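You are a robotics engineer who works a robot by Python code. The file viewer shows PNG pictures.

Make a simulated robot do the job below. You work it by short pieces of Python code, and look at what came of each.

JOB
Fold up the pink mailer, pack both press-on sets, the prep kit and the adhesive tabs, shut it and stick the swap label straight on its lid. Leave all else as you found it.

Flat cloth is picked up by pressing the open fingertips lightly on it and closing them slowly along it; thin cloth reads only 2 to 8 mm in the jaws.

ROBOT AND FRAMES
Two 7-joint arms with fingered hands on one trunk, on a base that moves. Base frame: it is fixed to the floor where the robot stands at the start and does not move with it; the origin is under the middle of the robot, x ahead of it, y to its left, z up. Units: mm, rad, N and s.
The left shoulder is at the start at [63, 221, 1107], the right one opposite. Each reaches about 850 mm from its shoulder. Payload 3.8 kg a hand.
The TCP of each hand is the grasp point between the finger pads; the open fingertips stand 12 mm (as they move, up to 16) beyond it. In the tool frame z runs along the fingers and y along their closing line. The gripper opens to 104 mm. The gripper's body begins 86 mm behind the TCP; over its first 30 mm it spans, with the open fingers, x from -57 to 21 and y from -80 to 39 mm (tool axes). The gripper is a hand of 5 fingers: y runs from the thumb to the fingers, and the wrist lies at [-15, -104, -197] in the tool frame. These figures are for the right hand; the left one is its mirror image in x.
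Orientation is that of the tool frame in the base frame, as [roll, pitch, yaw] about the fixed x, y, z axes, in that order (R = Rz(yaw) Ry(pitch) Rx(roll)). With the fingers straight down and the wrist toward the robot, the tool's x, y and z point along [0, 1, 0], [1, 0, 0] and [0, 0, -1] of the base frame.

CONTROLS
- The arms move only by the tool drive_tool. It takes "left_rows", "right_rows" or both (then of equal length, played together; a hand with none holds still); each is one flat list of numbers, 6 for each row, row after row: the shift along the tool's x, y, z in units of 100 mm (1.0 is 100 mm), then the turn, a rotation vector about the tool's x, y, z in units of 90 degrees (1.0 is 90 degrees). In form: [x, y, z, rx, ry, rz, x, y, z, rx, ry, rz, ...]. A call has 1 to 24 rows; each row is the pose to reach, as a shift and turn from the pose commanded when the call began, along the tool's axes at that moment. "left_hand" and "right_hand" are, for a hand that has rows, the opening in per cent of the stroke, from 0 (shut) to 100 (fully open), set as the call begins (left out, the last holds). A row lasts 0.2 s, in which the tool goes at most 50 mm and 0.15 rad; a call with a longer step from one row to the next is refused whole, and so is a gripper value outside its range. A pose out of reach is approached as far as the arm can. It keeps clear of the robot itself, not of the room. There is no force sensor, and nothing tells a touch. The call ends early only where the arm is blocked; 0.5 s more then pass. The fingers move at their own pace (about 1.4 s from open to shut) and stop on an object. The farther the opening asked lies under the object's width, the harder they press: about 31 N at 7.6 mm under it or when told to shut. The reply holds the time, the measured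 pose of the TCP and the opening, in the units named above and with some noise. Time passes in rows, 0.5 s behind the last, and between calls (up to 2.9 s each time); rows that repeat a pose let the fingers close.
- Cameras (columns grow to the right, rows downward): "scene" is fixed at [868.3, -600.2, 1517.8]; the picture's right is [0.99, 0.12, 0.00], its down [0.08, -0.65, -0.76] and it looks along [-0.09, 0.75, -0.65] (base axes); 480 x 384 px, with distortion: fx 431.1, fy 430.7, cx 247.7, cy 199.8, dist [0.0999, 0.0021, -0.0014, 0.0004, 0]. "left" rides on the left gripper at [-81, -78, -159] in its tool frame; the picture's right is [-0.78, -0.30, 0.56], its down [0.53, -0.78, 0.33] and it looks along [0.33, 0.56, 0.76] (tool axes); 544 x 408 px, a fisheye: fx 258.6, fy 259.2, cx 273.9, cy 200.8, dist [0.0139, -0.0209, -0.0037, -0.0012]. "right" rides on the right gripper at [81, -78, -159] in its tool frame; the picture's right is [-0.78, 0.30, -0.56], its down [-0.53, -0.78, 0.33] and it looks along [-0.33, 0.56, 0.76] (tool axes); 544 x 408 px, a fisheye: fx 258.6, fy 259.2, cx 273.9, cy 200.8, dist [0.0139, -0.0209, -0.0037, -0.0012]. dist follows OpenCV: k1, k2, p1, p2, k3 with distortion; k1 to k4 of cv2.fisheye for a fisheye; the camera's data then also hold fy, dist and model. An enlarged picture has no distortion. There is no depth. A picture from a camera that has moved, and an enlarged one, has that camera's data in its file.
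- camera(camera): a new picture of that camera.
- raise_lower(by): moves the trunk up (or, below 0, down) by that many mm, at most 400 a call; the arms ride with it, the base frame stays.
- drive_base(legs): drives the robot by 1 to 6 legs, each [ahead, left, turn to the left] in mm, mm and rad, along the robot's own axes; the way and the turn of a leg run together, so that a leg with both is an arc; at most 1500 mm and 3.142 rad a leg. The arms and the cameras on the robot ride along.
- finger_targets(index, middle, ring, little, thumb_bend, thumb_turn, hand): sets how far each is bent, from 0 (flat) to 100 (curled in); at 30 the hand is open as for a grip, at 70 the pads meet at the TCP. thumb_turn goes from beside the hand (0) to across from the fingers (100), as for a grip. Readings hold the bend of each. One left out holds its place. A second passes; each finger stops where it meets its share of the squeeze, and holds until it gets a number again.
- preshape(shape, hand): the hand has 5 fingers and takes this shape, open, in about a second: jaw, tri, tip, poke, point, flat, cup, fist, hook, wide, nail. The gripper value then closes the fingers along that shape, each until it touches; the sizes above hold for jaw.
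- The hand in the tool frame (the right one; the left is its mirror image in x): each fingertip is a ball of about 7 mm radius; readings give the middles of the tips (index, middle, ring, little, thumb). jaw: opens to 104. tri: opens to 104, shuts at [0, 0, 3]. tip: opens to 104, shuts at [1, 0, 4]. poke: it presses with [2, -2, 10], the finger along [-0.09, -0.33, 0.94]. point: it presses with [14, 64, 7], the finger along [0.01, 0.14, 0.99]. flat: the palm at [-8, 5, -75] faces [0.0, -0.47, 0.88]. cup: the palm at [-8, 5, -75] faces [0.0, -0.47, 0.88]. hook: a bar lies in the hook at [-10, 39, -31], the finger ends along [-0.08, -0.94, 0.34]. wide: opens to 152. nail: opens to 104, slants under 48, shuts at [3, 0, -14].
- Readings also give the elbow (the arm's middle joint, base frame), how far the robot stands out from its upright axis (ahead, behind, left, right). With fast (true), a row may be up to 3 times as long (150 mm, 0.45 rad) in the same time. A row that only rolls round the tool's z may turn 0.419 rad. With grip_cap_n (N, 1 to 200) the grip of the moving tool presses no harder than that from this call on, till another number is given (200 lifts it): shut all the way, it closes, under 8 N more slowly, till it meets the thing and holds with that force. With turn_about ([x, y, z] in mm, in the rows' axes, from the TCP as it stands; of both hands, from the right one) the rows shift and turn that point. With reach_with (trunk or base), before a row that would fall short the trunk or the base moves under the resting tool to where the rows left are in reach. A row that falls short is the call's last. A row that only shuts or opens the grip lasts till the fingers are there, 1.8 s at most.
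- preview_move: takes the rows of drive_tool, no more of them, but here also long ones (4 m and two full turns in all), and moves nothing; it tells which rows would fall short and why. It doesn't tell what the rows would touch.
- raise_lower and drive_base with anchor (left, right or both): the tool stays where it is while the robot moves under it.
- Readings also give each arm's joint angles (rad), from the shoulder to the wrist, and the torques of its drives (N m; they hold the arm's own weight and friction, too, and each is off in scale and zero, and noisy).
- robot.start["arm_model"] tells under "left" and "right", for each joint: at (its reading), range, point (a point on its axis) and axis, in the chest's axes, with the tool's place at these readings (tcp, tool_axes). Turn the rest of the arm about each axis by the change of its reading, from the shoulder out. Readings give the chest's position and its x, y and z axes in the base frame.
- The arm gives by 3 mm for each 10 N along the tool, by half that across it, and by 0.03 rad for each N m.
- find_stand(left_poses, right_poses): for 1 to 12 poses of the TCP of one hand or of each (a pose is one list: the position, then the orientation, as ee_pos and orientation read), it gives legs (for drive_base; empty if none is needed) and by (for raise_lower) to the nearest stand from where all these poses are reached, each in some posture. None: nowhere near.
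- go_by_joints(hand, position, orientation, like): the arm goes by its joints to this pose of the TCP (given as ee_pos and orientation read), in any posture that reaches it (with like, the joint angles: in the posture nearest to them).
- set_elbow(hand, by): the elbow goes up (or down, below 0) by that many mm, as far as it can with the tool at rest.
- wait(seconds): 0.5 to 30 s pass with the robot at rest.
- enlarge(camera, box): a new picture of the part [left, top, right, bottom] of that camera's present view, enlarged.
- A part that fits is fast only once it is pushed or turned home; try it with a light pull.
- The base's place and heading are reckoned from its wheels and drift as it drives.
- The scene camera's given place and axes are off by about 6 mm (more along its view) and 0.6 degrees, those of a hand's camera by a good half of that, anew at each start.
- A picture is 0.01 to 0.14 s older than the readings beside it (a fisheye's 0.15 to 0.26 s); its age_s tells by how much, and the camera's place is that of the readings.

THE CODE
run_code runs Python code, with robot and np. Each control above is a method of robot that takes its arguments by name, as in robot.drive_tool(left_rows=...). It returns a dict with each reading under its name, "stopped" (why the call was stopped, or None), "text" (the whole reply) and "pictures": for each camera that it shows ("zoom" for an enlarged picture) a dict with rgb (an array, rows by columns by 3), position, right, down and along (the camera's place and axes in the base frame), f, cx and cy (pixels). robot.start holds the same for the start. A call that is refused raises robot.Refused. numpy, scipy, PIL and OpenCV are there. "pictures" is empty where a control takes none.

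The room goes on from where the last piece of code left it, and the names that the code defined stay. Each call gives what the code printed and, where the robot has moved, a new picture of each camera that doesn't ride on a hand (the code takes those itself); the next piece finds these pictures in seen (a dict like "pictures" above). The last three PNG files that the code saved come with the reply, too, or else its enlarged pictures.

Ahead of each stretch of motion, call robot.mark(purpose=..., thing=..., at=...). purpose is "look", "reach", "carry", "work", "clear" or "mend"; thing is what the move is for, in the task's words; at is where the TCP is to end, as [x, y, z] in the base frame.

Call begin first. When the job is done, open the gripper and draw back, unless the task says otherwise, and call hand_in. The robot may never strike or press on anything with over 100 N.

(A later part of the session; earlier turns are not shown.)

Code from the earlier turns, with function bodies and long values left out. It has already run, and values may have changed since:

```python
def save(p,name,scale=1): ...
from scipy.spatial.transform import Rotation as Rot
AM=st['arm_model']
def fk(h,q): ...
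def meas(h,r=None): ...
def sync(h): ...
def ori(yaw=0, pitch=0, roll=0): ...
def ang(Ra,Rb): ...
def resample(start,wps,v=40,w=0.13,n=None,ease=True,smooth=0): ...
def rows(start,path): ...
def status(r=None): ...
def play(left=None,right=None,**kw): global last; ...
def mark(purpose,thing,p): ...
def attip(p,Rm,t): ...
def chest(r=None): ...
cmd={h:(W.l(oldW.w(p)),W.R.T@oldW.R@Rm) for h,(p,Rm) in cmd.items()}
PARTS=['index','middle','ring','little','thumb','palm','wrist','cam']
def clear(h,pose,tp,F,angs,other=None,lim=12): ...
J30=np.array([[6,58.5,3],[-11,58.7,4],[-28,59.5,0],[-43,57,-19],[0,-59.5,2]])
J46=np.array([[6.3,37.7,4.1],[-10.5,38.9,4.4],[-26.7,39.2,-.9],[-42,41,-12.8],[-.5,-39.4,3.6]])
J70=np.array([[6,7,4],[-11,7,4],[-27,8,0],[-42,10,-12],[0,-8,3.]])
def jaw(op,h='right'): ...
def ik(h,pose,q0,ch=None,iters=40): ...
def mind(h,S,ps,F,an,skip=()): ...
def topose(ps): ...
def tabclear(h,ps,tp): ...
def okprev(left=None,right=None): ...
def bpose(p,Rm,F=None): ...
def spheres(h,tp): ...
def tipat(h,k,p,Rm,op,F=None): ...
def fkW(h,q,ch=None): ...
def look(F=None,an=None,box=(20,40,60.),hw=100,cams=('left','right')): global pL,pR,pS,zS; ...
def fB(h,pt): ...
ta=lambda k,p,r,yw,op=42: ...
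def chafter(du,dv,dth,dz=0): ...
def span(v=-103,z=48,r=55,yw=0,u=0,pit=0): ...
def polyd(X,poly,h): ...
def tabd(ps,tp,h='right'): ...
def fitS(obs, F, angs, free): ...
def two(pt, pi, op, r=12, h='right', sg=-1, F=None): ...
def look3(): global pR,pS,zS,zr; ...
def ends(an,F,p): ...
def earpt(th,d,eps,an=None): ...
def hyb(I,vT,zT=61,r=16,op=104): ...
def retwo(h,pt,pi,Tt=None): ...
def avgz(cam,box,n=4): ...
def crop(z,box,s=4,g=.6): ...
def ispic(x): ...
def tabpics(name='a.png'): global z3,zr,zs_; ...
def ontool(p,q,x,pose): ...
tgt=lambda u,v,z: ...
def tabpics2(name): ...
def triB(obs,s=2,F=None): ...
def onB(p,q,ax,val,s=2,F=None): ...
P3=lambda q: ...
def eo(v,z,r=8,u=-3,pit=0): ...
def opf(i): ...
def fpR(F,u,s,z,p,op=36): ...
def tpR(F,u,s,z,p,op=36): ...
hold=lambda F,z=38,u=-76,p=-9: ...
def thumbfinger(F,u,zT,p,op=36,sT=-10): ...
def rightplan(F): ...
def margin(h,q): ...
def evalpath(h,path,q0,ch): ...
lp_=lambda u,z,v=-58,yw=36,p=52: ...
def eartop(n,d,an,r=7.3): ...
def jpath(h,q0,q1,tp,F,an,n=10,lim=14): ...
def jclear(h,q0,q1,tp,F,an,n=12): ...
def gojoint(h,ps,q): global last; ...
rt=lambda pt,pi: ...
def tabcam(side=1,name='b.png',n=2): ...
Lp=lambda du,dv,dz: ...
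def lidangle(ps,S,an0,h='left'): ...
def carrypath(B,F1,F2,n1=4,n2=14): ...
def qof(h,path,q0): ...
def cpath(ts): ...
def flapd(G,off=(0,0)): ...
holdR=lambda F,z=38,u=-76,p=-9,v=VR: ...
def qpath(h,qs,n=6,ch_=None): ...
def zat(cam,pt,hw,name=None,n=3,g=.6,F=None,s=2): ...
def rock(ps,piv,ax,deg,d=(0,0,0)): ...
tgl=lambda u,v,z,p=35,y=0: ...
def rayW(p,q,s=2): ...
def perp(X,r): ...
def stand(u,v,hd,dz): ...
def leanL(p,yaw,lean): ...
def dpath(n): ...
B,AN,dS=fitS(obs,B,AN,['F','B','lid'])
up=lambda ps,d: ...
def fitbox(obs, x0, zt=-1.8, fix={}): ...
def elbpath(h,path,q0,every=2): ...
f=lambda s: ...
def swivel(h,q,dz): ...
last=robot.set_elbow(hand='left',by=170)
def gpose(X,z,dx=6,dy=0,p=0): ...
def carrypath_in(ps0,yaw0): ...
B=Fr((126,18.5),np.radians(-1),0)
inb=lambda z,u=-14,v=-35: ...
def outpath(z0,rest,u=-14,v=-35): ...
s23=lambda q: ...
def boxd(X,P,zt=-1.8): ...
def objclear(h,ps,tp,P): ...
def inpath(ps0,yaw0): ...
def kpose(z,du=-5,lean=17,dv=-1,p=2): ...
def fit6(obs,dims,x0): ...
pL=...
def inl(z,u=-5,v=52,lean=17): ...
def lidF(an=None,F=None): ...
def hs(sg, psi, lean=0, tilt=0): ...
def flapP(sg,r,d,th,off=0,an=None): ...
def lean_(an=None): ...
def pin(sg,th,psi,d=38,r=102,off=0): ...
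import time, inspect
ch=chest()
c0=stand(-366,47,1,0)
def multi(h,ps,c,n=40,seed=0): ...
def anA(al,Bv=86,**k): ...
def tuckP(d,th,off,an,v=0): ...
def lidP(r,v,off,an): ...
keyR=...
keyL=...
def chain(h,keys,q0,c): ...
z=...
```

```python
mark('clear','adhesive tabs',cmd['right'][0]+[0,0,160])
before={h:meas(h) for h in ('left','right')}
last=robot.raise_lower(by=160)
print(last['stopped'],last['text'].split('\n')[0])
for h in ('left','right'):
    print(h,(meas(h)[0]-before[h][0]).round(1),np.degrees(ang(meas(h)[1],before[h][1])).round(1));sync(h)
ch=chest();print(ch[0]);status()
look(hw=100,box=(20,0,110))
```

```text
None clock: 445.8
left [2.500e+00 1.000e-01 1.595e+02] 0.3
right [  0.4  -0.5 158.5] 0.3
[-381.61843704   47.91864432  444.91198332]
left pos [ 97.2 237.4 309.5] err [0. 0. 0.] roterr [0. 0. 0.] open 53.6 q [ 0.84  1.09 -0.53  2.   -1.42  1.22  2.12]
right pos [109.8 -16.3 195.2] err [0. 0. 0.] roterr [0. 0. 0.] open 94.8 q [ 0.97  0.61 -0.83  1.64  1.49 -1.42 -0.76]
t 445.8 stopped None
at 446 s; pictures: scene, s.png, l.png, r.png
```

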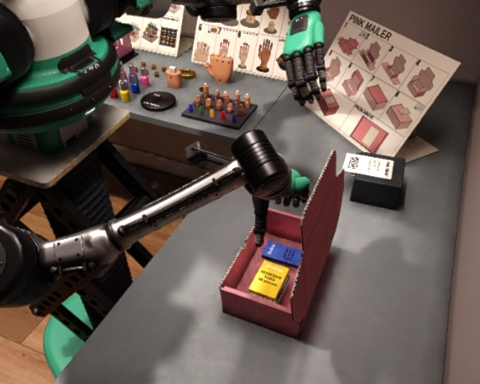

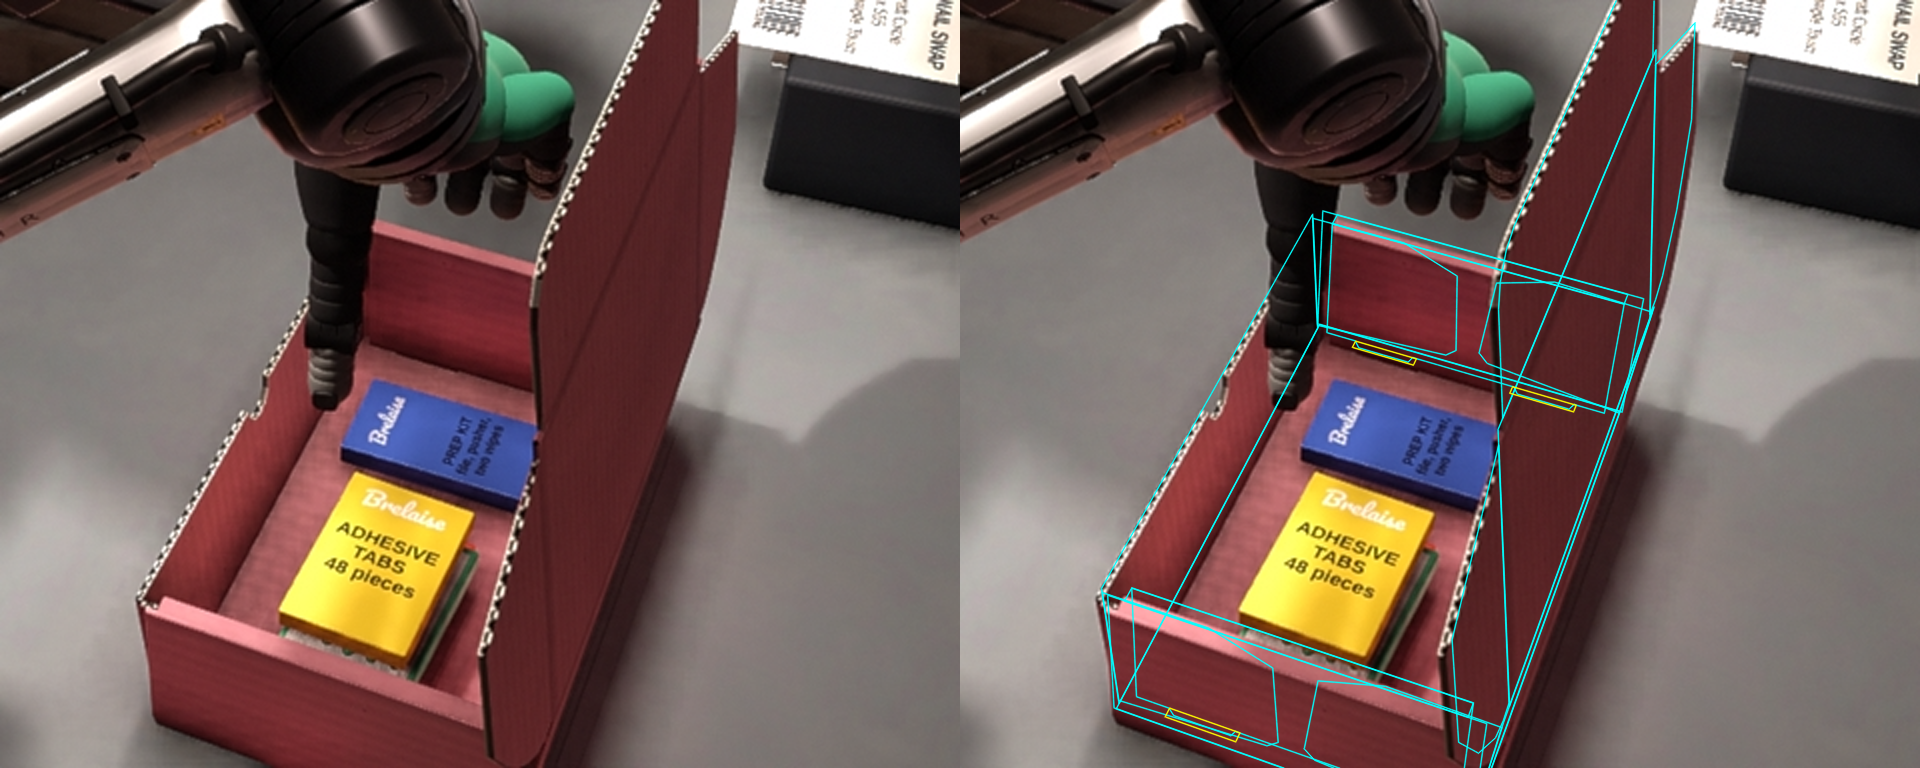

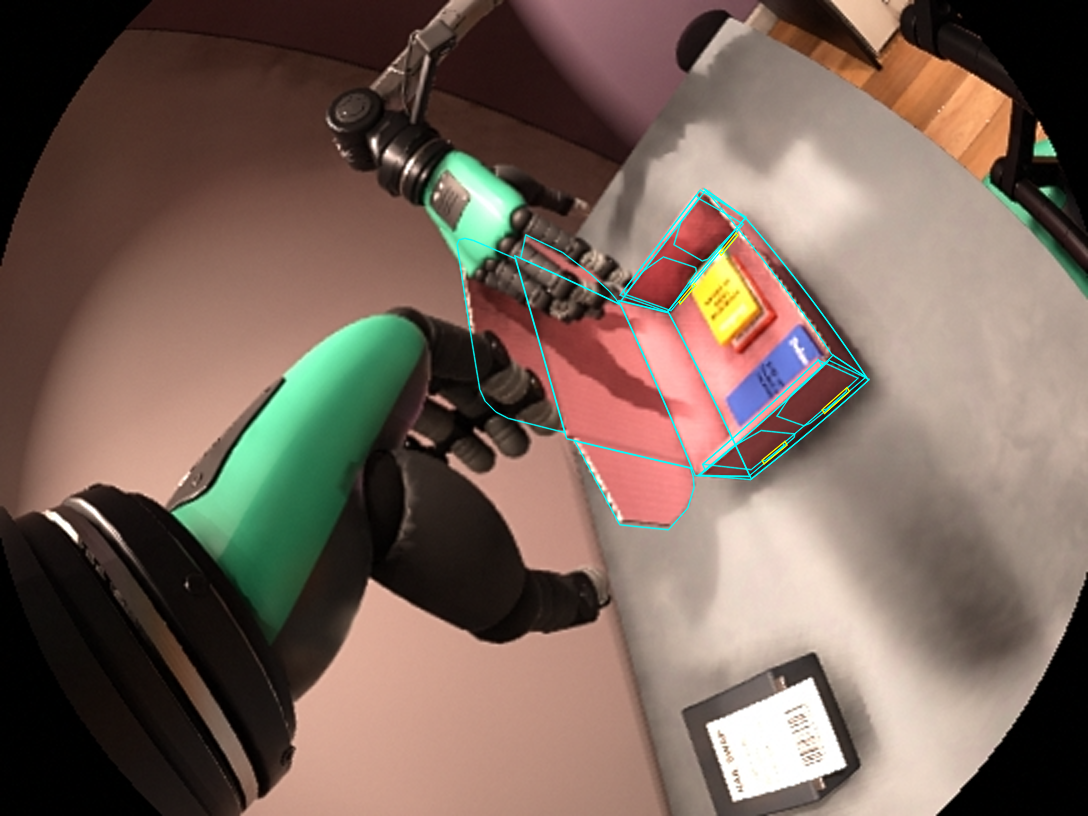

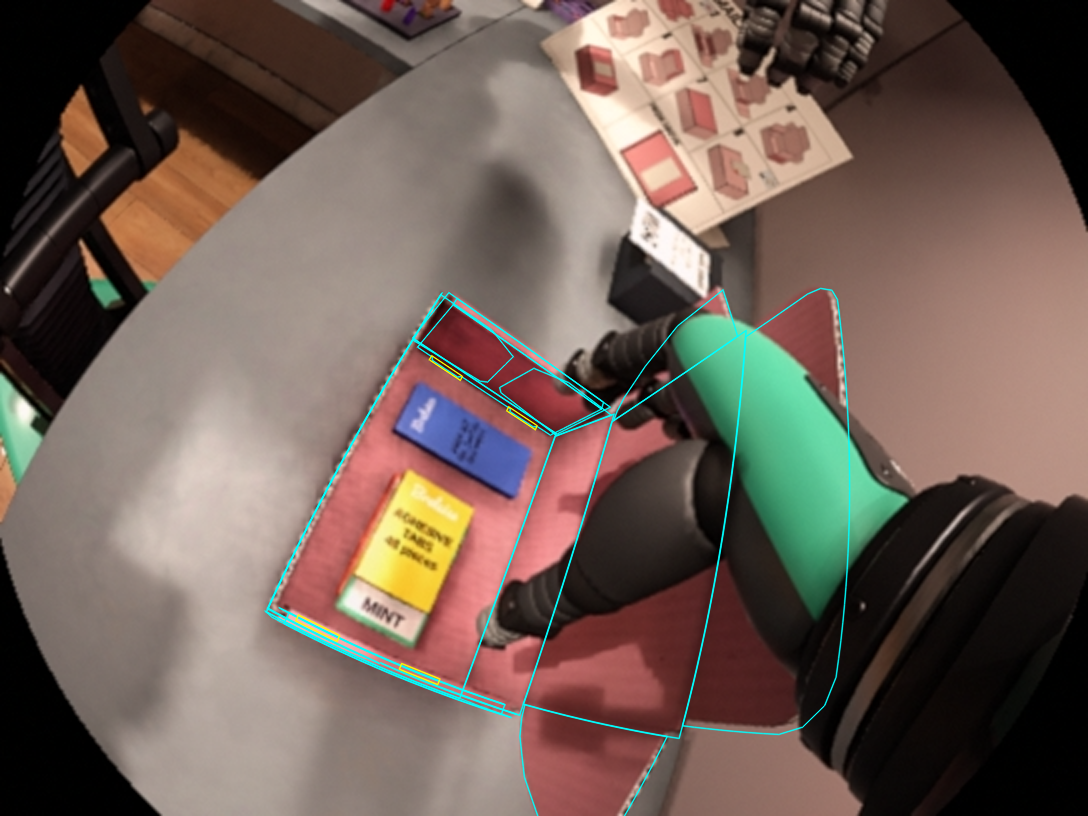

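```python
def qtrack(h,path,q0,ch_=None):
    cp,cR=ch_ or ch;q=np.array(q0,float);Q=[]
    for ps in path:
        pt=cR.T@(ps[0]-cp);Rt=cR.T@ps[1]
        for it in range(14):
            p,Rm,pts,axs=fk(h,q);e=np.r_[(pt-p)/300,Rot.from_matrix(Rt@Rm.T).as_rotvec()];J=np.vstack([np.cross(axs,p-pts).T/300,axs.T]);q=q+J.T@np.linalg.solve(J@J.T+1e-3*np.eye(6),e)
        Q.append(q)
    return np.array(Q)
def report(h,path,tp,an=None,every=3,lim=25,other=None,q0=None):
    Q=qtrack(h,path,last[h+'_joint angles'] if q0 is None else q0)
    for i,(ps,q) in enumerate(zip(path,Q)):
        if i%every==0 or i==len(path)-1:
            print(i,B.l(ps[0]).round(),q.round(2),'el',fkW(h,q,ch)[1][3].round(),clear(h,ps,tp(i) if callable(tp) else tp,B,(an(i) if callable(an) else an) or AN,other=other(i) if other else None,lim=lim),'tab',tabclear(h,ps,tp(i) if callable(tp) else tp)[0])
    return Q[-1]
preR=pin(-1,0,68,d=88);preL=pin(1,0,68,d=88)
print(np.degrees(ang(cmd['left'][1],preL[1])),np.degrees(ang(cmd['right'][1],preR[1])))
pl=resample(cmd['left'],[preL],v=42,w=.135);report('left',pl,jaw(40,'left'))
pr=resample(cmd['right'],[preR],v=42,w=.135);report('right',pr,lambda i:jaw(max(40,95-15*i)))
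```

```text
137.13318004232408 130.63141916029062
0 [-30. 218. 306.] [ 0.82  1.09 -0.52  1.97 -1.39  1.19  2.13] el [-228.  523.  353.]  tab 292
3 [-14. 215. 284.] [ 0.69  1.05 -0.47  1.84 -1.23  1.07  2.2 ] el [-235.  518.  333.]  tab 264
6 [  2. 212. 263.] [ 0.56  0.99 -0.43  1.73 -1.08  0.95  2.27] el [-242.  508.  307.]  tab 239
9 [ 18. 209. 242.] [ 0.44  0.9  -0.38  1.64 -0.93  0.85  2.34] el [-251.  493.  278.]  tab 216
12 [ 34. 206. 221.] [ 0.34  0.8  -0.34  1.57 -0.8   0.73  2.41] el [-262.  473.  248.]  tab 197
15 [ 50. 203. 200.] [ 0.25  0.68 -0.31  1.52 -0.69  0.6   2.5 ] el [-274.  447.  220.]  tab 150
18 [ 66. 200. 179.] [ 0.18  0.55 -0.28  1.5  -0.59  0.45  2.6 ] el [-287.  416.  195.]  tab 110
19 [ 69. 199. 175.] [ 0.17  0.53 -0.28  1.5  -0.57  0.42  2.62] el [-289.  410.  191.] dL/thumb:23 tab 104
0 [-13. -40. 195.] [ 0.94  0.63 -0.8   1.63  1.53 -1.39 -0.75] el [-130. -325.  302.] T/little:8 T/palm:11 lid/little:23 tab 184
3 [  1. -67. 191.] [ 0.78  0.7  -0.65  1.56  1.72 -1.26 -0.73] el [-161. -344.  284.] T/palm:-13 T/little:-11 lid/little:-1 T/ring:0 lid/ring:12 T/middle:14 tab 173
6 [ 15. -95. 188.] [ 0.61  0.73 -0.49  1.49  1.91 -1.14 -0.71] el [-192. -354.  265.] T/ring:-8 lid/little:-8 lid/ring:-8 T/middle:-5 dR/little:2 T/little:4 lid/middle:4 dR/ring:10 T/index:13 T/palm:18 dR/middle:22 lid/index:24 tab 167
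9 [  29. -122.  184.] [ 0.45  0.72 -0.35  1.44  2.09 -1.02 -0.67] el [-223. -355.  244.] dR/middle:-9 dR/ring:-7 lid/middle:-2 dR/little:2 lid/ring:3 dR/index:6 lid/index:6 T/index:8 T/middle:10 lid/little:20 dR/palm:24 tab 162
12 [  43. -149.  181.] [ 0.29  0.67 -0.22  1.42  2.24 -0.89 -0.6 ] el [-253. -347.  223.] dR/middle:-7 dR/index:-4 dR/ring:-1 dR/little:6 lid/index:23 tab 155
15 [  57. -176.  178.] [ 0.15  0.59 -0.11  1.45  2.36 -0.72 -0.5 ] el [-282. -332.  203.] dR/index:3 dR/middle:7 dR/ring:13 tab 122
18 [  69. -199.  175.] [ 0.06  0.52 -0.05  1.5   2.44 -0.53 -0.4 ] el [-305. -316.  189.] dR/thumb:24 tab 104
at 446 s; pictures: none, as the robot has not moved
```

```python
def jrep(h,q0,q1,tp,an=None,n=10,lim=30):
    for t in np.linspace(0,1,n+1):
        q=np.array(q0)+(np.array(q1)-np.array(q0))*t;ps,pts=fkW(h,q,ch)
        print('%.1f'%t,B.l(ps[0]).round(),'el',pts[3].round(),clear(h,ps,tp,B,an or AN,lim=lim)[:90],'tab',tabclear(h,ps,tp)[0])
qR0=np.array(last['right_joint angles']);qL0=np.array(last['left_joint angles'])
for psi,d in ((65,90),(60,110)):
    t_=pin(-1,0,psi,d=d);qR1=ik('right',t_,[.3,.9,-.7,1.5,1.2,.4,1.2],ch,70)[0];print(psi,qR1.round(2));jrep('right',qR0,qR1,jaw(60))
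```

```text
65 [ 0.41  1.05 -0.91  1.54  0.97  0.56  1.58]
0.0 [-15. -34. 196.] el [-124. -319.  306.] T/little:13 T/palm:16 lid/little:28 tab 185
0.1 [  8. -35. 175.] el [-137. -330.  299.] T/palm:-12 lid/little:-10 T/little:-9 T/ring:0 lid/ring:1 T/middle:15 lid/middle:17 T/wris tab 162
0.2 [ 33. -40. 157.] el [-151. -340.  293.] T/palm:-14 T/middle:-9 lid/middle:-9 lid/ring:-3 T/ring:2 lid/index:2 T/index:3 lid/palm:6 tab 142
0.3 [ 57. -51. 144.] el [-164. -351.  288.] T/palm:-14 lid/palm:-4 T/index:-1 lid/index:0 dR/palm:2 T/thumb:10 lid/middle:11 lid/thumb tab 126
0.4 [ 78. -67. 135.] el [-178. -361.  285.] lid/palm:-9 T/palm:-4 dR/palm:-4 dR/thumb:0 lid/thumb:1 T/thumb:7 lid/index:19 T/index:20  tab 116
0.5 [ 95. -86. 131.] el [-192. -371.  283.] dR/palm:-10 dR/thumb:-5 lid/thumb:8 lid/palm:21 dR/wrist:24 T/palm:27 T/thumb:29 tab 111
0.6 [ 106. -109.  132.] el [-207. -380.  283.] dR/palm:-5 dR/thumb:-5 lid/thumb:-3 tab 112
0.7 [ 110. -133.  138.] el [-220. -389.  284.] dR/thumb:-8 lid/thumb:5 dR/palm:19 tab 115
0.8 [ 104. -157.  148.] el [-234. -397.  286.] dR/thumb:-4 lid/thumb:24 tab 117
0.9 [  91. -180.  161.] el [-247. -406.  290.] dR/thumb:8 tab 117
1.0 [  68. -201.  175.] el [-259. -413.  295.]  tab 103
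60 [ 0.31  1.05 -0.8   1.57  1.08  0.55  1.47]
0.0 [-15. -34. 196.] el [-124. -319.  306.] T/little:13 T/palm:16 lid/little:28 tab 185
0.1 [  6. -34. 175.] el [-138. -330.  297.] T/little:-11 T/palm:-10 lid/little:-8 T/ring:2 lid/ring:3 T/middle:17 lid/middle:19 T/wris tab 162
0.2 [ 29. -39. 158.] el [-154. -341.  289.] T/palm:-14 T/middle:-12 lid/middle:-10 lid/ring:-7 T/ring:-1 lid/index:6 lid/palm:6 T/inde tab 142
0.3 [ 51. -50. 145.] el [-169. -352.  284.] T/palm:-14 T/index:-6 lid/index:-6 lid/palm:-6 dR/palm:1 lid/middle:5 T/middle:10 T/thumb: tab 127
0.4 [ 71. -66. 135.] el [-185. -362.  280.] lid/palm:-8 T/palm:-7 dR/palm:-7 dR/thumb:6 lid/thumb:7 T/thumb:12 lid/index:13 T/index:14 tab 116
0.5 [ 88. -87. 131.] el [-200. -372.  277.] dR/palm:-11 dR/thumb:2 lid/thumb:14 lid/palm:20 dR/index:24 dR/little:25 T/palm:27 lid/ind tab 111
0.6 [  99. -112.  132.] el [-216. -381.  277.] dR/palm:-4 dR/thumb:3 lid/thumb:4 dR/index:25 dR/ring:30 tab 112
0.7 [ 103. -139.  137.] el [-231. -390.  278.] dR/thumb:-1 lid/thumb:12 dR/palm:25 tab 113
0.8 [ 100. -168.  146.] el [-246. -399.  281.] dR/thumb:0 tab 115
0.9 [  88. -195.  159.] el [-260. -407.  285.] dR/thumb:10 tab 115
1.0 [  68. -221.  175.] el [-273. -415.  291.]  tab 101
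at 446 s; pictures: none, as the robot has not moved
```

```python
from scipy.optimize import minimize
PSI=62
preR=pin(-1,0,PSI,d=92);preL=pin(1,0,PSI,d=92)
qR1=ik('right',preR,[.3,.9,-.7,1.5,1.2,.4,1.2],ch,70)[0];print(qR1.round(2))
S40=spheres('right',jaw(45))
def cst(qm,verbose=False):
    pm=fkW('right',qm,ch)[0];p1=resample(cmd['right'],[pm],n=8,ease=False)
    p2=[fkW('right',qm+(qR1-qm)*t,ch)[0] for t in np.linspace(0,1,8)[1:]]
    P=[cmd['right']]+p1+p2
    L=sum(np.linalg.norm(a[0]-b[0])+60*ang(a[1],b[1]) for a,b in zip(P,P[1:]))
    c=[min(mind('right',S40,p,B,AN).values()) for p in P[1:-1]]
    need=np.r_[14,18,22,[26]*(len(c)-5),22,20]
    pen=np.maximum(need-np.array(c),0)
    if verbose: print(L,np.round(c))
    return L+(pen**2).sum()+300*max(0,qm[5]+.45)**2*10+30*np.sum((qm[:4]-(qR0[:4]+qR1[:4])/2)**2)
best=None
for x0 in ([.3,.9,-.6,1.8,1.4,-.5,.5],[.5,1.,-.8,1.8,1.2,-.5,.9]):
    r_=minimize(cst,x0,method='Powell',options=dict(maxfev=900,xtol=.02,ftol=.003))
    print(r_.fun,r_.x.round(2));cst(r_.x,True)
    if best is None or r_.fun<best.fun: best=r_
qM=best.x;M=fkW('right',qM,ch)[0];print(B.l(M[0]).round(),np.degrees(ang(M[1],cmd['right'][1])),np.degrees(ang(M[1],preR[1])))
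pr=resample(cmd['right'],[M],v=42,w=.135);qe=report('right',pr,lambda i:jaw(max(45,95-15*i)),every=2);jrep('right',qe,qR1,jaw(45),n=6)
```

```text
[ 0.34  1.03 -0.83  1.57  1.05  0.54  1.48]
505.4324364385896 [ 0.67  1.58 -0.86  2.17  2.04 -0.41 -0.89]
467.3449514127711 [18. 24. 29. 34. 40. 53. 70. 87. 56. 32. 25. 31. 21. 18.]
469.7970651112572 [ 0.06  1.32 -0.19  2.21  1.5  -0.45 -0.55]
427.08798273951487 [16. 21. 24. 26. 29. 33. 45. 57. 48. 34. 25. 27. 22. 21.]
[ -28. -152.  237.] 45.16315119607031 111.59664919768939
0 [-17. -46. 199.] [ 0.92  0.68 -0.79  1.72  1.49 -1.36 -0.74] el [-139. -336.  303.] T/little:15 T/palm:20 tab 189
2 [-21. -84. 213.] [ 0.72  0.9  -0.64  1.94  1.48 -1.11 -0.67] el [-196. -389.  305.] T/little:24 tab 196
4 [ -25. -123.  226.] [ 0.44  1.14 -0.46  2.12  1.5  -0.77 -0.61] el [-259. -432.  330.]  tab 207
6 [ -28. -152.  237.] [ 0.15  1.39 -0.3   2.21  1.54 -0.38 -0.54] el [-300. -458.  386.]  tab 214
0.0 [ -28. -152.  237.] el [-300. -458.  386.]  tab 214
0.2 [   5. -165.  227.] el [-297. -453.  368.]  tab 200
0.3 [  32. -177.  217.] el [-292. -447.  350.]  tab 189
0.5 [  52. -188.  206.] el [-287. -440.  333.] dR/middle:29 dR/index:30 tab 181
0.7 [  65. -196.  196.] el [-281. -431.  317.] dR/thumb:25 tab 174
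0.8 [  70. -202.  185.] el [-275. -422.  302.] dR/thumb:21 tab 138
1.0 [  68. -203.  175.] el [-267. -411.  288.] dR/thumb:25 tab 102
at 446 s; pictures: none, as the robot has not moved
```

```python
pl=resample(cmd['left'],[preL],v=42,w=.135);pr=resample(cmd['right'],[M],n=len(pl))
print(len(pl))
if okprev(pl,pr):
    mark('reach','pink mailer dust flaps',preL[0])
    play(pl,pr,left_hand=45/1.52,right_hand=45/1.04,grip_cap_n=200)
    status();ch=chest()
    qe=np.array(last['right_joint angles']);qR1=ik('right',preR,np.r_[.3,1.,-.8,1.5,1.1,.5,1.4],ch,70)[0];print(qR1.round(2));jrep('right',qe,qR1,last['right_fingertips'],n=8)
    print(fkW('left',last['left_joint angles'],ch)[1][3].round())
```

```text
21
left pos [197.3 219.4 176.5] err [-0.5 -1.2  1.8] roterr [-0.1 -0.4 -0.2] open 45.6 q [ 0.11  0.47 -0.24  1.56 -0.51  0.32  2.51]
right pos [  96.3 -132.2  237.1] err [0.5 1.2 0.3] roterr [0.  0.3 0. ] open 46.3 q [ 0.11  1.33 -0.23  2.21  1.5  -0.44 -0.54]
t 451.3 stopped None
[ 0.35  1.02 -0.83  1.56  1.04  0.54  1.48]
0.0 [ -27. -152.  239.] el [-302. -455.  370.]  tab 217
0.1 [  -2. -161.  231.] el [-299. -451.  358.]  tab 206
0.2 [  20. -169.  222.] el [-296. -447.  347.]  tab 196
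0.4 [  38. -177.  213.] el [-293. -442.  336.] dR/middle:29 tab 188
0.5 [  53. -185.  205.] el [-288. -437.  325.] dR/middle:27 dR/index:28 tab 181
0.6 [  64. -192.  197.] el [-284. -431.  315.] dR/thumb:26 dR/index:30 tab 176
0.8 [  70. -197.  189.] el [-279. -425.  306.] dR/thumb:21 tab 156
0.9 [  71. -201.  182.] el [-273. -418.  296.] dR/thumb:21 tab 128
1.0 [  68. -203.  175.] el [-267. -411.  288.] dR/thumb:25 tab 102
[-305.  396.  184.]
at 451 s; pictures: scene
```

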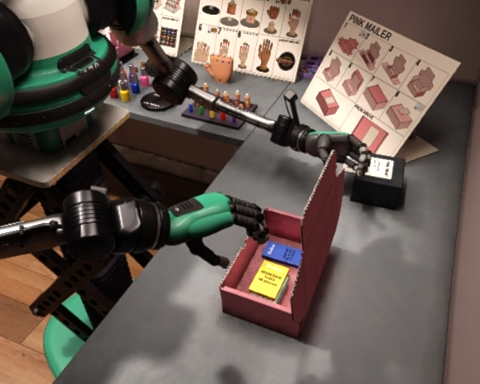

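```python
mark('reach','pink mailer dust flaps',preR[0])
gojoint('right',preR,qR1);status();ch=chest()
look(hw=100,box=(20,0,110))
```

```text
Traceback (most recent call last):
  File "code376", line 2, in <module>
    gojoint('right',preR,qR1);status();ch=chest()
    ~~~~~~~^^^^^^^^^^^^^^^^^^
  File "code253", line 6, in gojoint
    t_=topose(ps);last=robot.go_by_joints(hand=h,position=t_[:3],orientation=t_[3:],like=[float(a) for a in q]);cmd[h]=ps
                       ~~~~~~~~~~~~~~~~~~^^^^^^^^^^^^^^^^^^^^^^^^^^^^^^^^^^^^^^^^^^^^^^^^^^^^^^^^^^^^^^^^^^^^^^
Refused: it found no way there; nothing moved
at 451 s; pictures: scene
```

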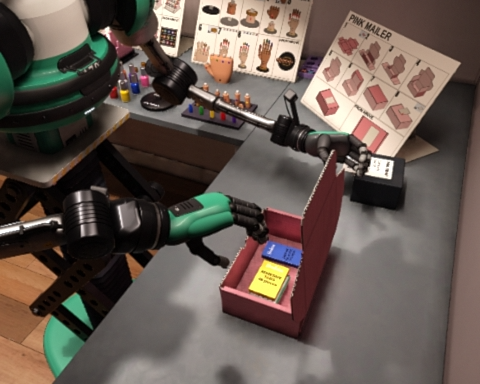

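```python
jp=[fkW('right',qe+(qR1-qe)*t,ch)[0] for t in np.linspace(0,1,17)[1:]]
print(robot.preview_move(right_rows=rows(cmd['right'],jp))['text'].split('\n')[0][:600])
print(robot.find_stand(right_poses=[topose(preR)])['text'].split('\n')[0][:400])
print(topose(preR), last['right_ee_pos'],last['right_orientation'])
```

```text
every row is in reach
legs: []
[880.7236608659887, -225.09051926342076, 977.1101277286624, 1.0821041362364854, -1.4486232791552933, 2.897936350305813] [800.8, -151.5, 1039.5] [2.657, 0.263, 2.262]
at 451 s; pictures: scene
```

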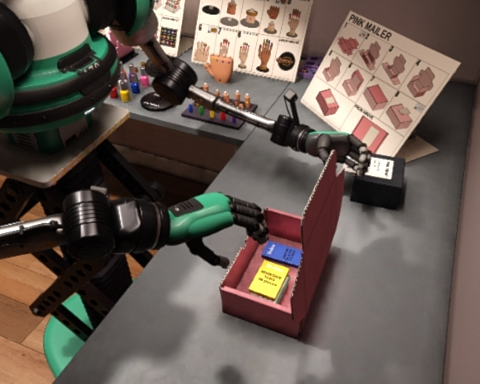

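```python
def prevtxt(h,path):
    idx=np.unique(np.linspace(0,len(path)-1,min(24,len(path))).round().astype(int))
    return robot.preview_move(**{h+'_rows':rows(cmd[h],[path[i] for i in idx])})['text'].split('\nclock')[0][:700]
def fold(sg): return [pin(sg,0,PSI),pin(sg,28,42),pin(sg,55,22)]
print(prevtxt('right',jp+fold(-1)))
print(prevtxt('right',jp+fold(-1)+keyR[3:]))
print(prevtxt('left',fold(1)+keyL[3:5]))
Q=qtrack('right',jp,qe);print(Q.round(2))
```

```text
every row is in reach
right fingertips at the last pose, as now bent (base frame): [[874.0, -175.0, 983.0], [875.0, -177.0, 966.0], [875.0, -177.0, 950.0], [865.0, -182.0, 933.0], [866.0, -117.0, 974.0]]
every row is in reach
right fingertips at the last pose, as now bent (base frame): [[829.0, -19.0, 898.0], [828.0, -36.0, 900.0], [826.0, -52.0, 901.0], [821.0, -68.0, 914.0], [777.0, -22.0, 870.0]]
every row is in reach
left fingertips at the last pose, as now bent (base frame): [[955.0, 19.0, 907.0], [972.0, 21.0, 907.0], [989.0, 24.0, 910.0], [1002.0, 31.0, 922.0], [956.0, 69.0, 874.0]]
[[ 0.1   1.28 -0.24  2.17  1.46 -0.4  -0.42]
 [ 0.09  1.24 -0.24  2.13  1.43 -0.37 -0.31]
 [ 0.08  1.19 -0.24  2.09  1.4  -0.34 -0.2 ]
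 [ 0.07  1.14 -0.23  2.05  1.38 -0.31 -0.12]
 [ 0.06  1.08 -0.22  2.01  1.38 -0.28 -0.05]
 [ 0.05  1.03 -0.22  1.97  1.41 -0.25  0.  ]
 [ 0.05  0.99 -0.22  1.93  1.47 -0.21  0.02]
 [ 0.04  0.94 -0.21  1.89  1.57 -0.18 -0.02]
 [ 0.03  0.87 -0.18  1.84  1.7  -0.19 -0.1 ]
 [ 0.01  0.77 -0.13  1.8   1.8  -0.22 -0.17]
 [ 0.    0.67 -0.08  1.76  1.88 -0.26 -0.22]
 [ 0.    0.59 -0.04  1.72  1.94 -0.31 -0.26]
 [ 0.    0.51  0.    1.68  2.01 -0.36 -0.28]
 [ 0.    0.44  0.04  1.64  2.07 -0.4  -0.3 ]
 [ 0.01  0.39  0.06  1.6   2.13 -0.45 -0.3 ]
 [ 0.01  0.35  0.09  1.56  2.18 -0.5  -0.29]]
at 451 s; pictures: scene
```

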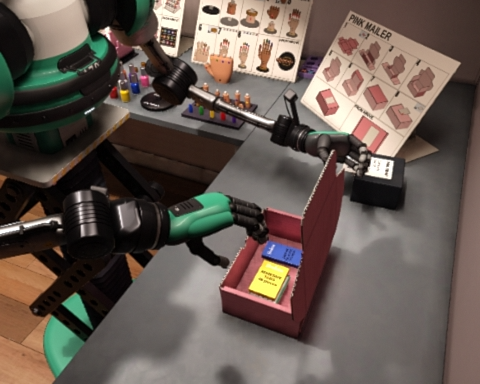

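```python
done=False
for p_,psi in (([50,-235,185],55),([30,-255,200],50),([0,-260,215],45)):
    T_=bpose(p_,hs(-1,psi,lean_()));q_=ik('right',T_,[.2,1.15,-.7,1.8,1.2,.5,1.3],ch,70)[0]
    c_=jclear('right',qe,q_,last['right_fingertips'],B,AN);print(p_,q_.round(2),round(c_))
    if c_<20 or q_[5]<.3: continue
    try:
        mark('reach','pink mailer dust flaps',T_[0]);gojoint('right',T_,q_);done=True;break
    except robot.Refused as e: print('refused',e)
if done: status();ch=chest();look(hw=100,box=(20,0,110))
```

```text
[50, -235, 185] [ 0.15  1.09 -0.67  1.69  1.27  0.56  1.26] 29
refused it found no way there; nothing moved
[30, -255, 200] [-0.01  1.17 -0.56  1.82  1.48  0.63  1.08] 36
refused it found no way there; nothing moved
[0, -260, 215] [-0.19  1.27 -0.47  1.98  1.69  0.77  0.9 ] 47
refused it found no way there; nothing moved
at 451 s; pictures: scene
```

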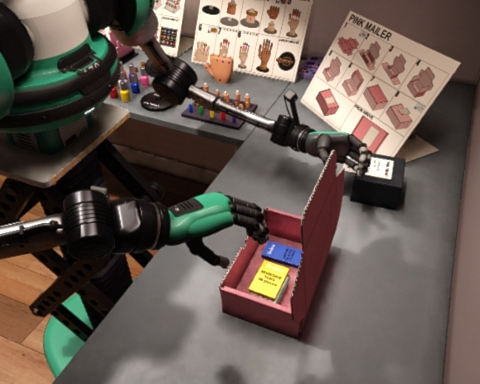

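```python
look(hw=100,box=(20,0,110))
```

```text
at 451 s; pictures: s.png, l.png, r.png
```

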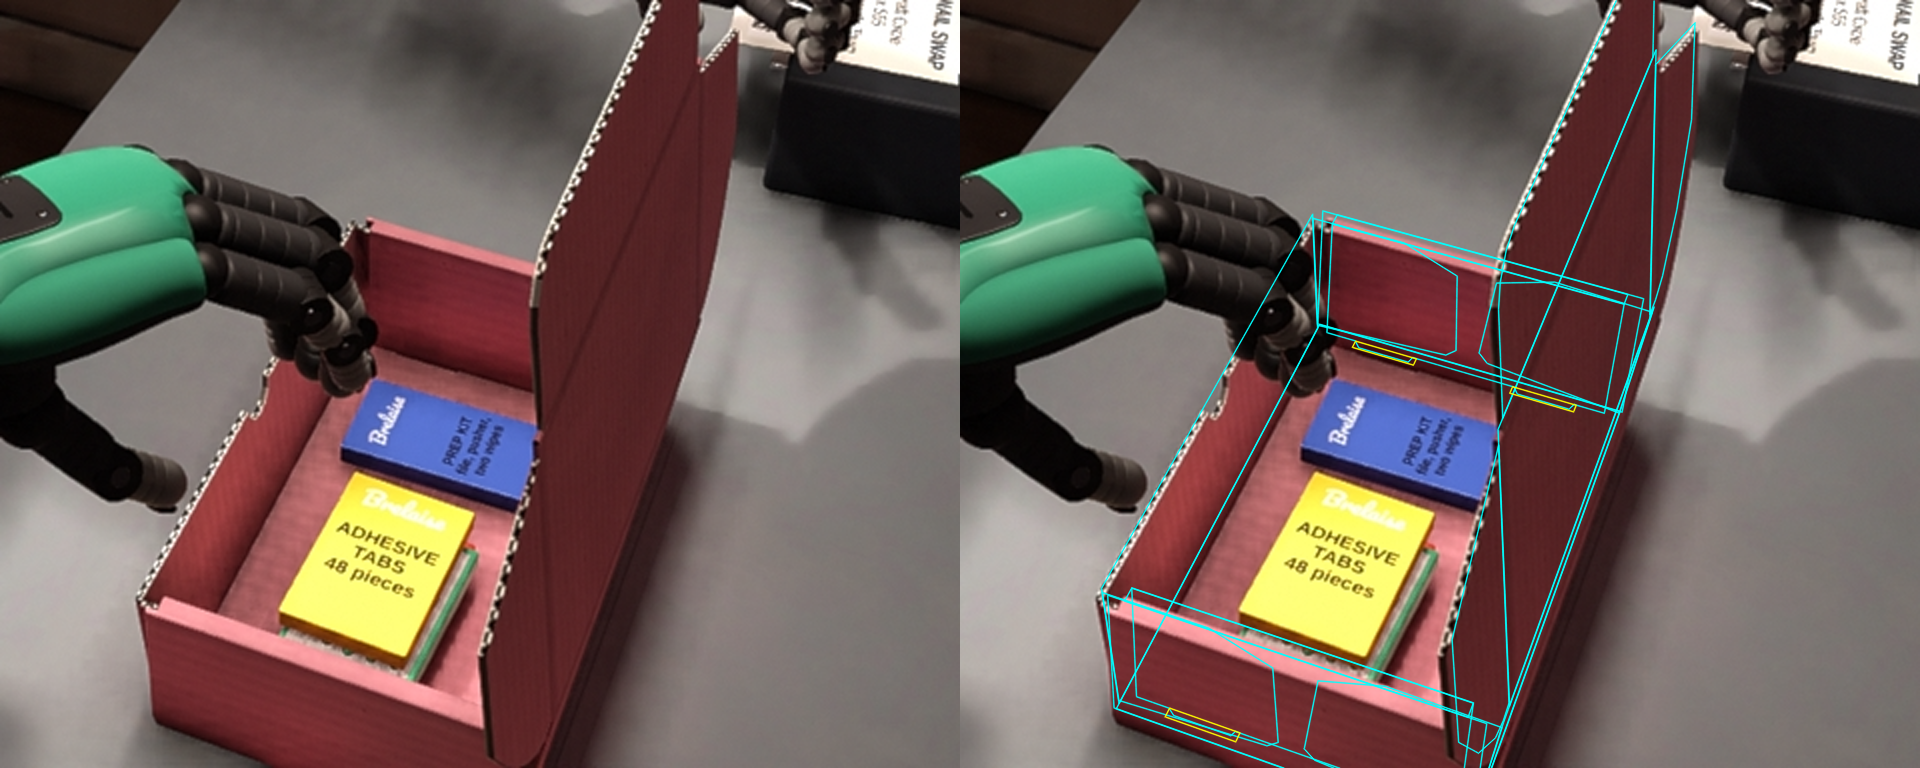

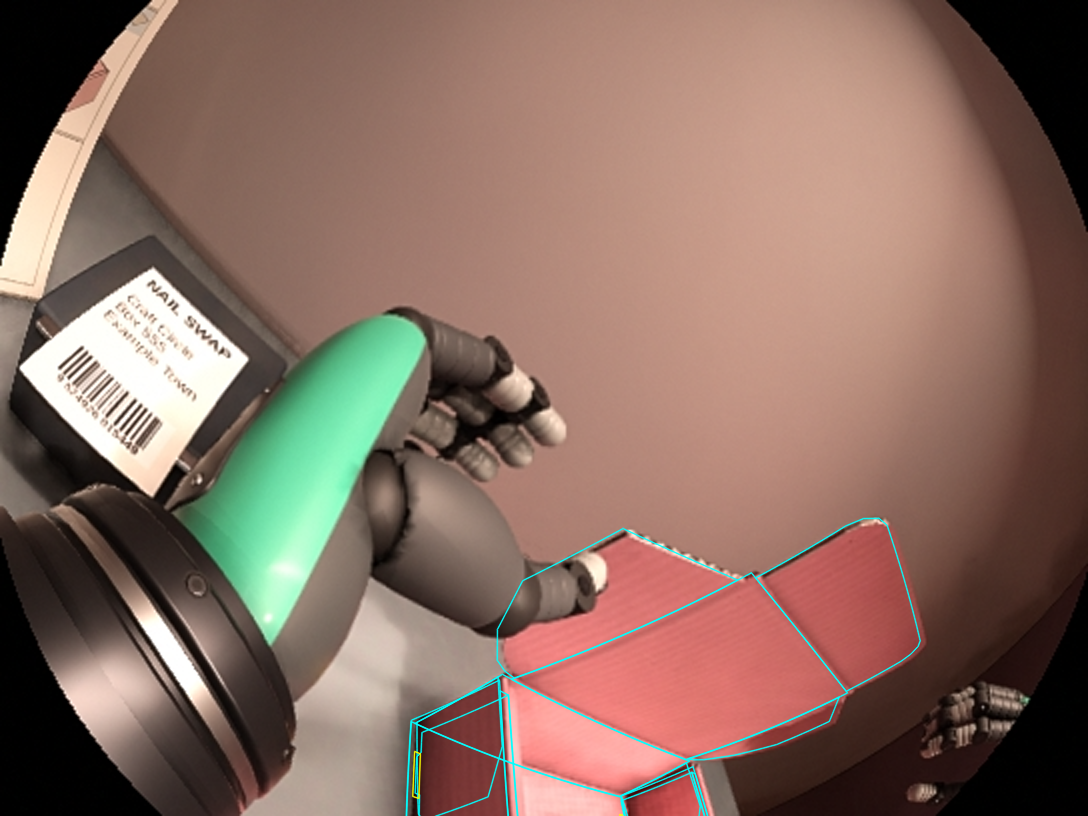

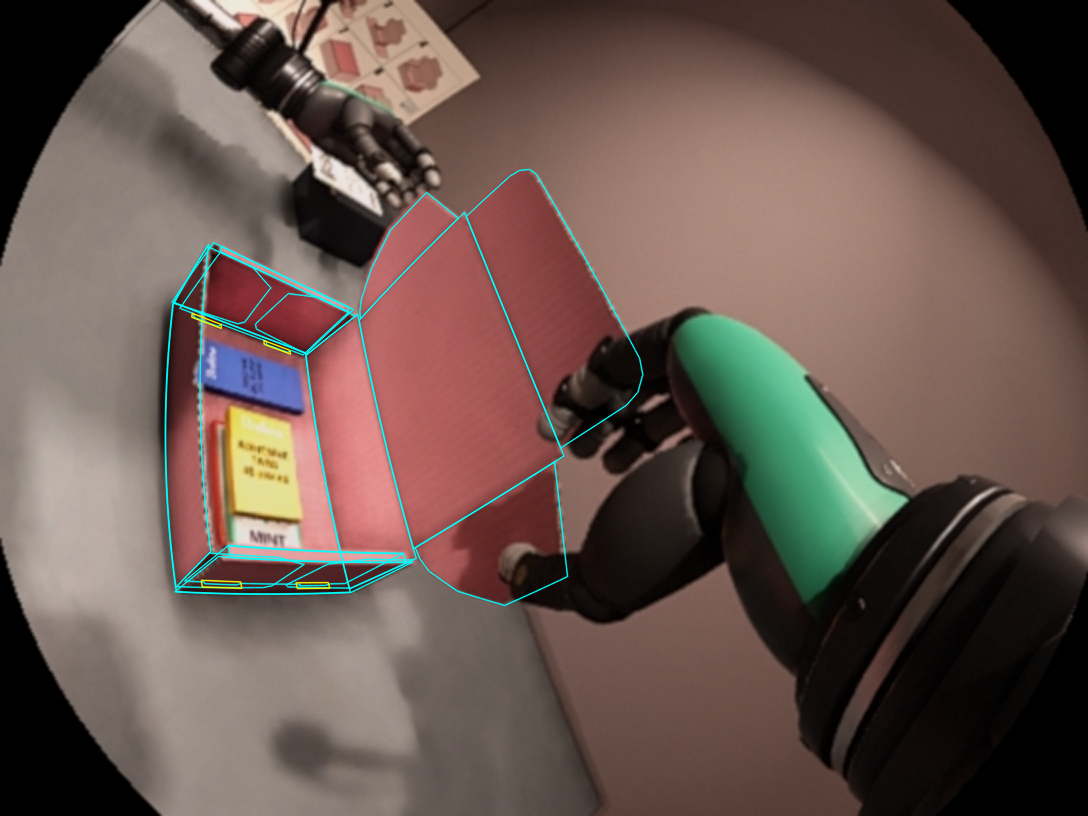

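```python
pLab1=pL
def mkpath(q6m,tm,bulge,q5m=1.5):
    out=[]
    for t in np.linspace(0,1,41)[1:]:
        q=qe+(qR1-qe)*t
        q[5]=np.interp(t,[0,tm,1],[qe[5],q6m,qR1[5]]);q[4]=np.interp(t,[0,tm,1],[qe[4],q5m,qR1[4]])
        Rm=fkW('right',q,ch)[0][1]
        p=cmd['right'][0]*(1-t)+preR[0]*t+np.array(bulge)*np.sin(np.pi*t)
        out.append((p,Rm))
    out[-1]=preR
    return resample(cmd['right'],out,v=40,w=.13)
for a in [(.3,.4,(0,-12,0)),(.45,.45,(0,-15,0)),(.6,.5,(0,-15,0)),(.6,.5,(0,-15,0),1.2)]:
    P=mkpath(*a);res=[]
    for dz in (0,.15,-.15):
        p,Rm,pts,axs=fk('right',qe);J=np.vstack([np.cross(axs,p-pts).T/300,axs.T]);n=np.linalg.svd(J)[2][-1]
        Q=qtrack('right',P,qe+dz*n);res.append(Q[-1].round(2).tolist())
    print(a,len(P),res,[round(min(mind('right',S40,p,B,AN).values())) for p in P[::2]])
```

```text
(0.3, 0.4, (0, -12, 0)) 18 [[0.01, 0.45, -0.01, 1.56, 2.41, -0.44, -0.42], [0.01, 0.47, -0.02, 1.56, 2.46, -0.42, -0.46], [0.01, 0.43, 0.01, 1.56, 2.36, -0.45, -0.4]] [58, 60, 63, 57, 51, 43, 34, 32, 28]
(0.45, 0.45, (0, -15, 0)) 19 [[0.01, 0.46, -0.02, 1.56, 2.44, -0.43, -0.45], [0.01, 0.48, -0.04, 1.56, 2.49, -0.42, -0.48], [0.01, 0.45, -0.0, 1.56, 2.4, -0.44, -0.42]] [58, 61, 64, 60, 54, 50, 42, 36, 33, 25]
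(0.6, 0.5, (0, -15, 0)) 20 [[0.01, 0.47, -0.02, 1.56, 2.46, -0.42, -0.46], [0.01, 0.49, -0.04, 1.56, 2.5, -0.41, -0.49], [0.01, 0.46, -0.01, 1.56, 2.42, -0.43, -0.43]] [58, 61, 65, 61, 56, 51, 48, 40, 36, 27]
(0.6, 0.5, (0, -15, 0), 1.2) 20 [[0.01, 0.49, -0.04, 1.56, 2.49, -0.42, -0.48], [0.37, 1.04, -0.87, 1.56, 1.07, 0.55, 1.47], [0.01, 0.48, -0.03, 1.56, 2.49, -0.42, -0.48]] [59, 62, 65, 60, 55, 50, 41, 36, 34, 27]
at 451 s; pictures: none, as the robot has not moved
```

```python
P=mkpath(.6,.5,(0,-15,0));Q=qtrack('right',P,qe);print(Q.round(2))
for psi in (62,55,48,40):
    T_=pin(-1,0,psi,d=92);print(psi,qtrack('left',resample(cmd['left'],[pin(1,0,psi,d=92)]),last['left_joint angles'])[-1].round(2))
```

```text
[[ 0.05  1.34 -0.21  2.2   1.52 -0.37 -0.53]
 [-0.04  1.35 -0.17  2.19  1.57 -0.26 -0.51]
 [-0.13  1.32 -0.12  2.18  1.65 -0.18 -0.55]
 [-0.2   1.24 -0.06  2.16  1.75 -0.15 -0.63]
 [-0.24  1.1  -0.01  2.14  1.82 -0.17 -0.71]
 [-0.26  0.96  0.03  2.11  1.87 -0.21 -0.78]
 [-0.26  0.81  0.06  2.09  1.93 -0.25 -0.86]
 [-0.26  0.67  0.09  2.05  1.98 -0.29 -0.93]
 [-0.25  0.53  0.12  2.02  2.04 -0.34 -0.99]
 [-0.24  0.4   0.14  1.97  2.1  -0.39 -1.05]
 [-0.22  0.28  0.17  1.93  2.16 -0.44 -1.11]
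 [-0.19  0.17  0.2   1.87  2.22 -0.5  -1.16]
 [-0.16  0.08  0.23  1.82  2.28 -0.56 -1.2 ]
 [-0.14  0.08  0.23  1.77  2.32 -0.57 -1.15]
 [-0.11  0.15  0.2   1.73  2.35 -0.54 -1.03]
 [-0.09  0.21  0.17  1.69  2.37 -0.51 -0.91]
 [-0.07  0.28  0.12  1.65  2.39 -0.49 -0.78]
 [-0.04  0.36  0.07  1.62  2.42 -0.46 -0.66]
 [-0.01  0.43  0.01  1.58  2.44 -0.44 -0.53]
 [ 0.01  0.47 -0.02  1.56  2.46 -0.42 -0.46]]
62 [ 0.11  0.48 -0.24  1.55 -0.51  0.32  2.51]
55 [ 0.04  0.37 -0.17  1.62 -0.53  0.22  2.43]
48 [-0.01  0.22 -0.1   1.67 -0.57  0.15  2.33]
40 [-0.05  0.01 -0.02  1.7  -0.63  0.11  2.21]
at 451 s; pictures: none, as the robot has not moved
```

```python
def qtrack(h,path,q0,ch_=None,its=4):
    cp,cR=ch_ or ch;q=np.array(q0,float);Q=[]
    for ps in path:
        pt=cR.T@(ps[0]-cp);Rt=cR.T@ps[1]
        for it in range(its):
            p,Rm,pts,axs=fk(h,q);e=np.r_[(pt-p)/300,Rot.from_matrix(Rt@Rm.T).as_rotvec()];J=np.vstack([np.cross(axs,p-pts).T/300,axs.T]);q=q+J.T@np.linalg.solve(J@J.T+1e-3*np.eye(6),e)
        Q.append(q)
    return np.array(Q)
def nullv(h,q):
    p,Rm,pts,axs=fk(h,q);J=np.vstack([np.cross(axs,p-pts).T/300,axs.T]);return np.linalg.svd(J)[2][-1]
n0=nullv('right',qe);print(n0.round(2))
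rs=np.random.RandomState(1);res=[];t0=time.time()
mid=resample(cmd['right'],[preR],n=2,ease=False)[0]
while time.time()-t0<40:
    dp=rs.randn(3)*[25,30,20]+[0,-15,0];dr=rs.randn(3)*.45
    w_=(mid[0]+dp,Rot.from_rotvec(dr).as_matrix()@mid[1])
    P=resample(cmd['right'],[w_,preR],v=40,w=.13,smooth=1)
    Q=qtrack('right',P,qe)
    if Q[-1][5]>0 and abs(Q[-1][4])<2:
        ok=[qtrack('right',P,qe+s*n0)[-1][5]>0 for s in (.2,-.2)]
        L=sum(np.linalg.norm(a[0]-b[0])+60*ang(a[1],b[1]) for a,b in zip([cmd['right']]+P,P))
        res.append((L,sum(ok),dp,dr,Q[-1],np.abs(np.diff(Q,axis=0)).max(),len(P)))
res.sort(key=lambda a:a[0])
print(len(res))
for r_ in res[:14]: print(round(r_[0]),r_[1],r_[2].round(),np.degrees(r_[3]).round(),r_[4].round(2),round(r_[5],2),r_[6])
```

```text
[ 0.44  0.45 -0.61 -0.    0.21  0.42  0.07]
28
261 2 [-44.   6.  10.] [-20. -15. -18.] [ 0.33  1.02 -0.81  1.56  1.02  0.53  1.49] 0.2 19
263 2 [-21.   7. -13.] [-15.  -9. -26.] [ 0.33  1.02 -0.81  1.56  1.02  0.53  1.49] 0.23 19
266 1 [-31.   2.  16.] [-16.  13. -30.] [ 0.34  1.02 -0.83  1.56  1.03  0.54  1.48] 0.42 20
267 2 [ -3. -19.   0.] [-29. -13. -26.] [ 0.34  1.02 -0.83  1.56  1.03  0.54  1.48] 0.27 20
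270 1 [ -6. -19. -13.] [  7.   0. -38.] [ 0.32  1.01 -0.79  1.56  1.01  0.52  1.5 ] 0.4 20
274 1 [ -7. -23.  21.] [  1.  -4. -34.] [ 0.32  1.01 -0.79  1.56  1.    0.52  1.5 ] 0.31 20
274 1 [ -8. -27.  23.] [-28.  -4. -23.] [ 0.36  1.03 -0.85  1.56  1.06  0.55  1.47] 0.28 20
276 1 [ 17.   3. -27.] [ -9.  17. -40.] [ 0.33  1.02 -0.81  1.56  1.02  0.53  1.49] 0.49 21
277 2 [-50.  -4.  -6.] [-25. -21. -15.] [ 0.33  1.02 -0.81  1.56  1.02  0.53  1.49] 0.18 19
281 2 [ 41.  11. -18.] [ -0.  -6. -40.] [ 0.33  1.02 -0.82  1.56  1.02  0.53  1.49] 0.3 21
283 1 [20. 25. 10.] [  2.  19. -40.] [ 0.32  1.01 -0.8   1.56  1.01  0.53  1.49] 0.45 21
283 2 [-7. 22. 26.] [-30.  -5. -39.] [ 0.32  1.01 -0.8   1.56  1.01  0.52  1.5 ] 0.34 22
286 2 [41. -2. -4.] [-20. -15. -43.] [ 0.32  1.01 -0.8   1.56  1.01  0.53  1.49] 0.27 22
289 1 [ 26. -19. -17.] [-24.  14. -50.] [ 0.36  1.03 -0.86  1.56  1.06  0.55  1.47] 0.36 24
at 451 s; pictures: none, as the robot has not moved
```

```python
w_=(mid[0]+[-22,-12,0],Rot.from_rotvec(np.radians([-22,-18,-27])).as_matrix()@mid[1])
P=resample(cmd['right'],[w_,preR],v=40,w=.13,smooth=1)
rob=[qtrack('right',P,qe+s*n0)[-1][5].round(2) for s in (0,.2,-.2,.35,-.35)];print(rob)
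cl=[round(min(mind('right',S40,p,B,AN).values())) for p in P];print(cl)
Q=qtrack('right',P,qe);print(Q[::2].round(2),[fkW('right',q,ch)[1][3].round().tolist() for q in Q[::4]])
if min(rob[:3])>0 and min(cl)>=17 and okprev(right=P):
    mark('reach','pink mailer dust flaps',preR[0]);play(right=P);status();ch=chest();look(hw=100,box=(20,0,110))
```

```text
[np.float64(0.52), np.float64(0.51), np.float64(0.53), np.float64(0.49), np.float64(0.53)]
[60, 62, 65, 67, 64, 62, 60, 57, 52, 46, 41, 37, 33, 30, 29, 29, 31, 32, 27, 25]
[[ 0.03  1.35 -0.2   2.22  1.45 -0.34 -0.48]
 [-0.24  1.19 -0.01  2.24  1.02 -0.22 -0.1 ]
 [-0.31  0.84  0.06  2.23  0.82 -0.24 -0.07]
 [-0.33  0.53  0.07  2.21  0.68 -0.21 -0.07]
 [-0.31  0.5   0.07  2.14  0.77 -0.15  0.01]
 [-0.26  0.63  0.01  2.05  0.97 -0.06  0.14]
 [-0.18  0.84 -0.14  1.94  1.17  0.12  0.33]
 [-0.02  1.01 -0.4   1.83  1.19  0.3   0.68]
 [ 0.15  1.04 -0.61  1.72  1.11  0.41  1.06]
 [ 0.29  1.02 -0.76  1.6   1.03  0.5   1.41]] [[-308.0, -457.0, 376.0], [-378.0, -393.0, 254.0], [-400.0, -316.0, 195.0], [-354.0, -388.0, 245.0], [-295.0, -417.0, 287.0]]
left pos [197.3 219.4 176.4] err [-0.5 -1.2  1.7] roterr [-0.1 -0.4 -0.1] open 45.6 q [ 0.11  0.47 -0.24  1.56 -0.51  0.32  2.51]
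right pos [ 191.3 -184.7  177.4] err [0.7 1.3 2.7] roterr [0.4 0.2 0.2] open 46.3 q [ 0.32  1.01 -0.78  1.57  1.    0.52  1.52]
t 455.7 stopped None
at 456 s; pictures: scene, s.png, l.png, r.png
```

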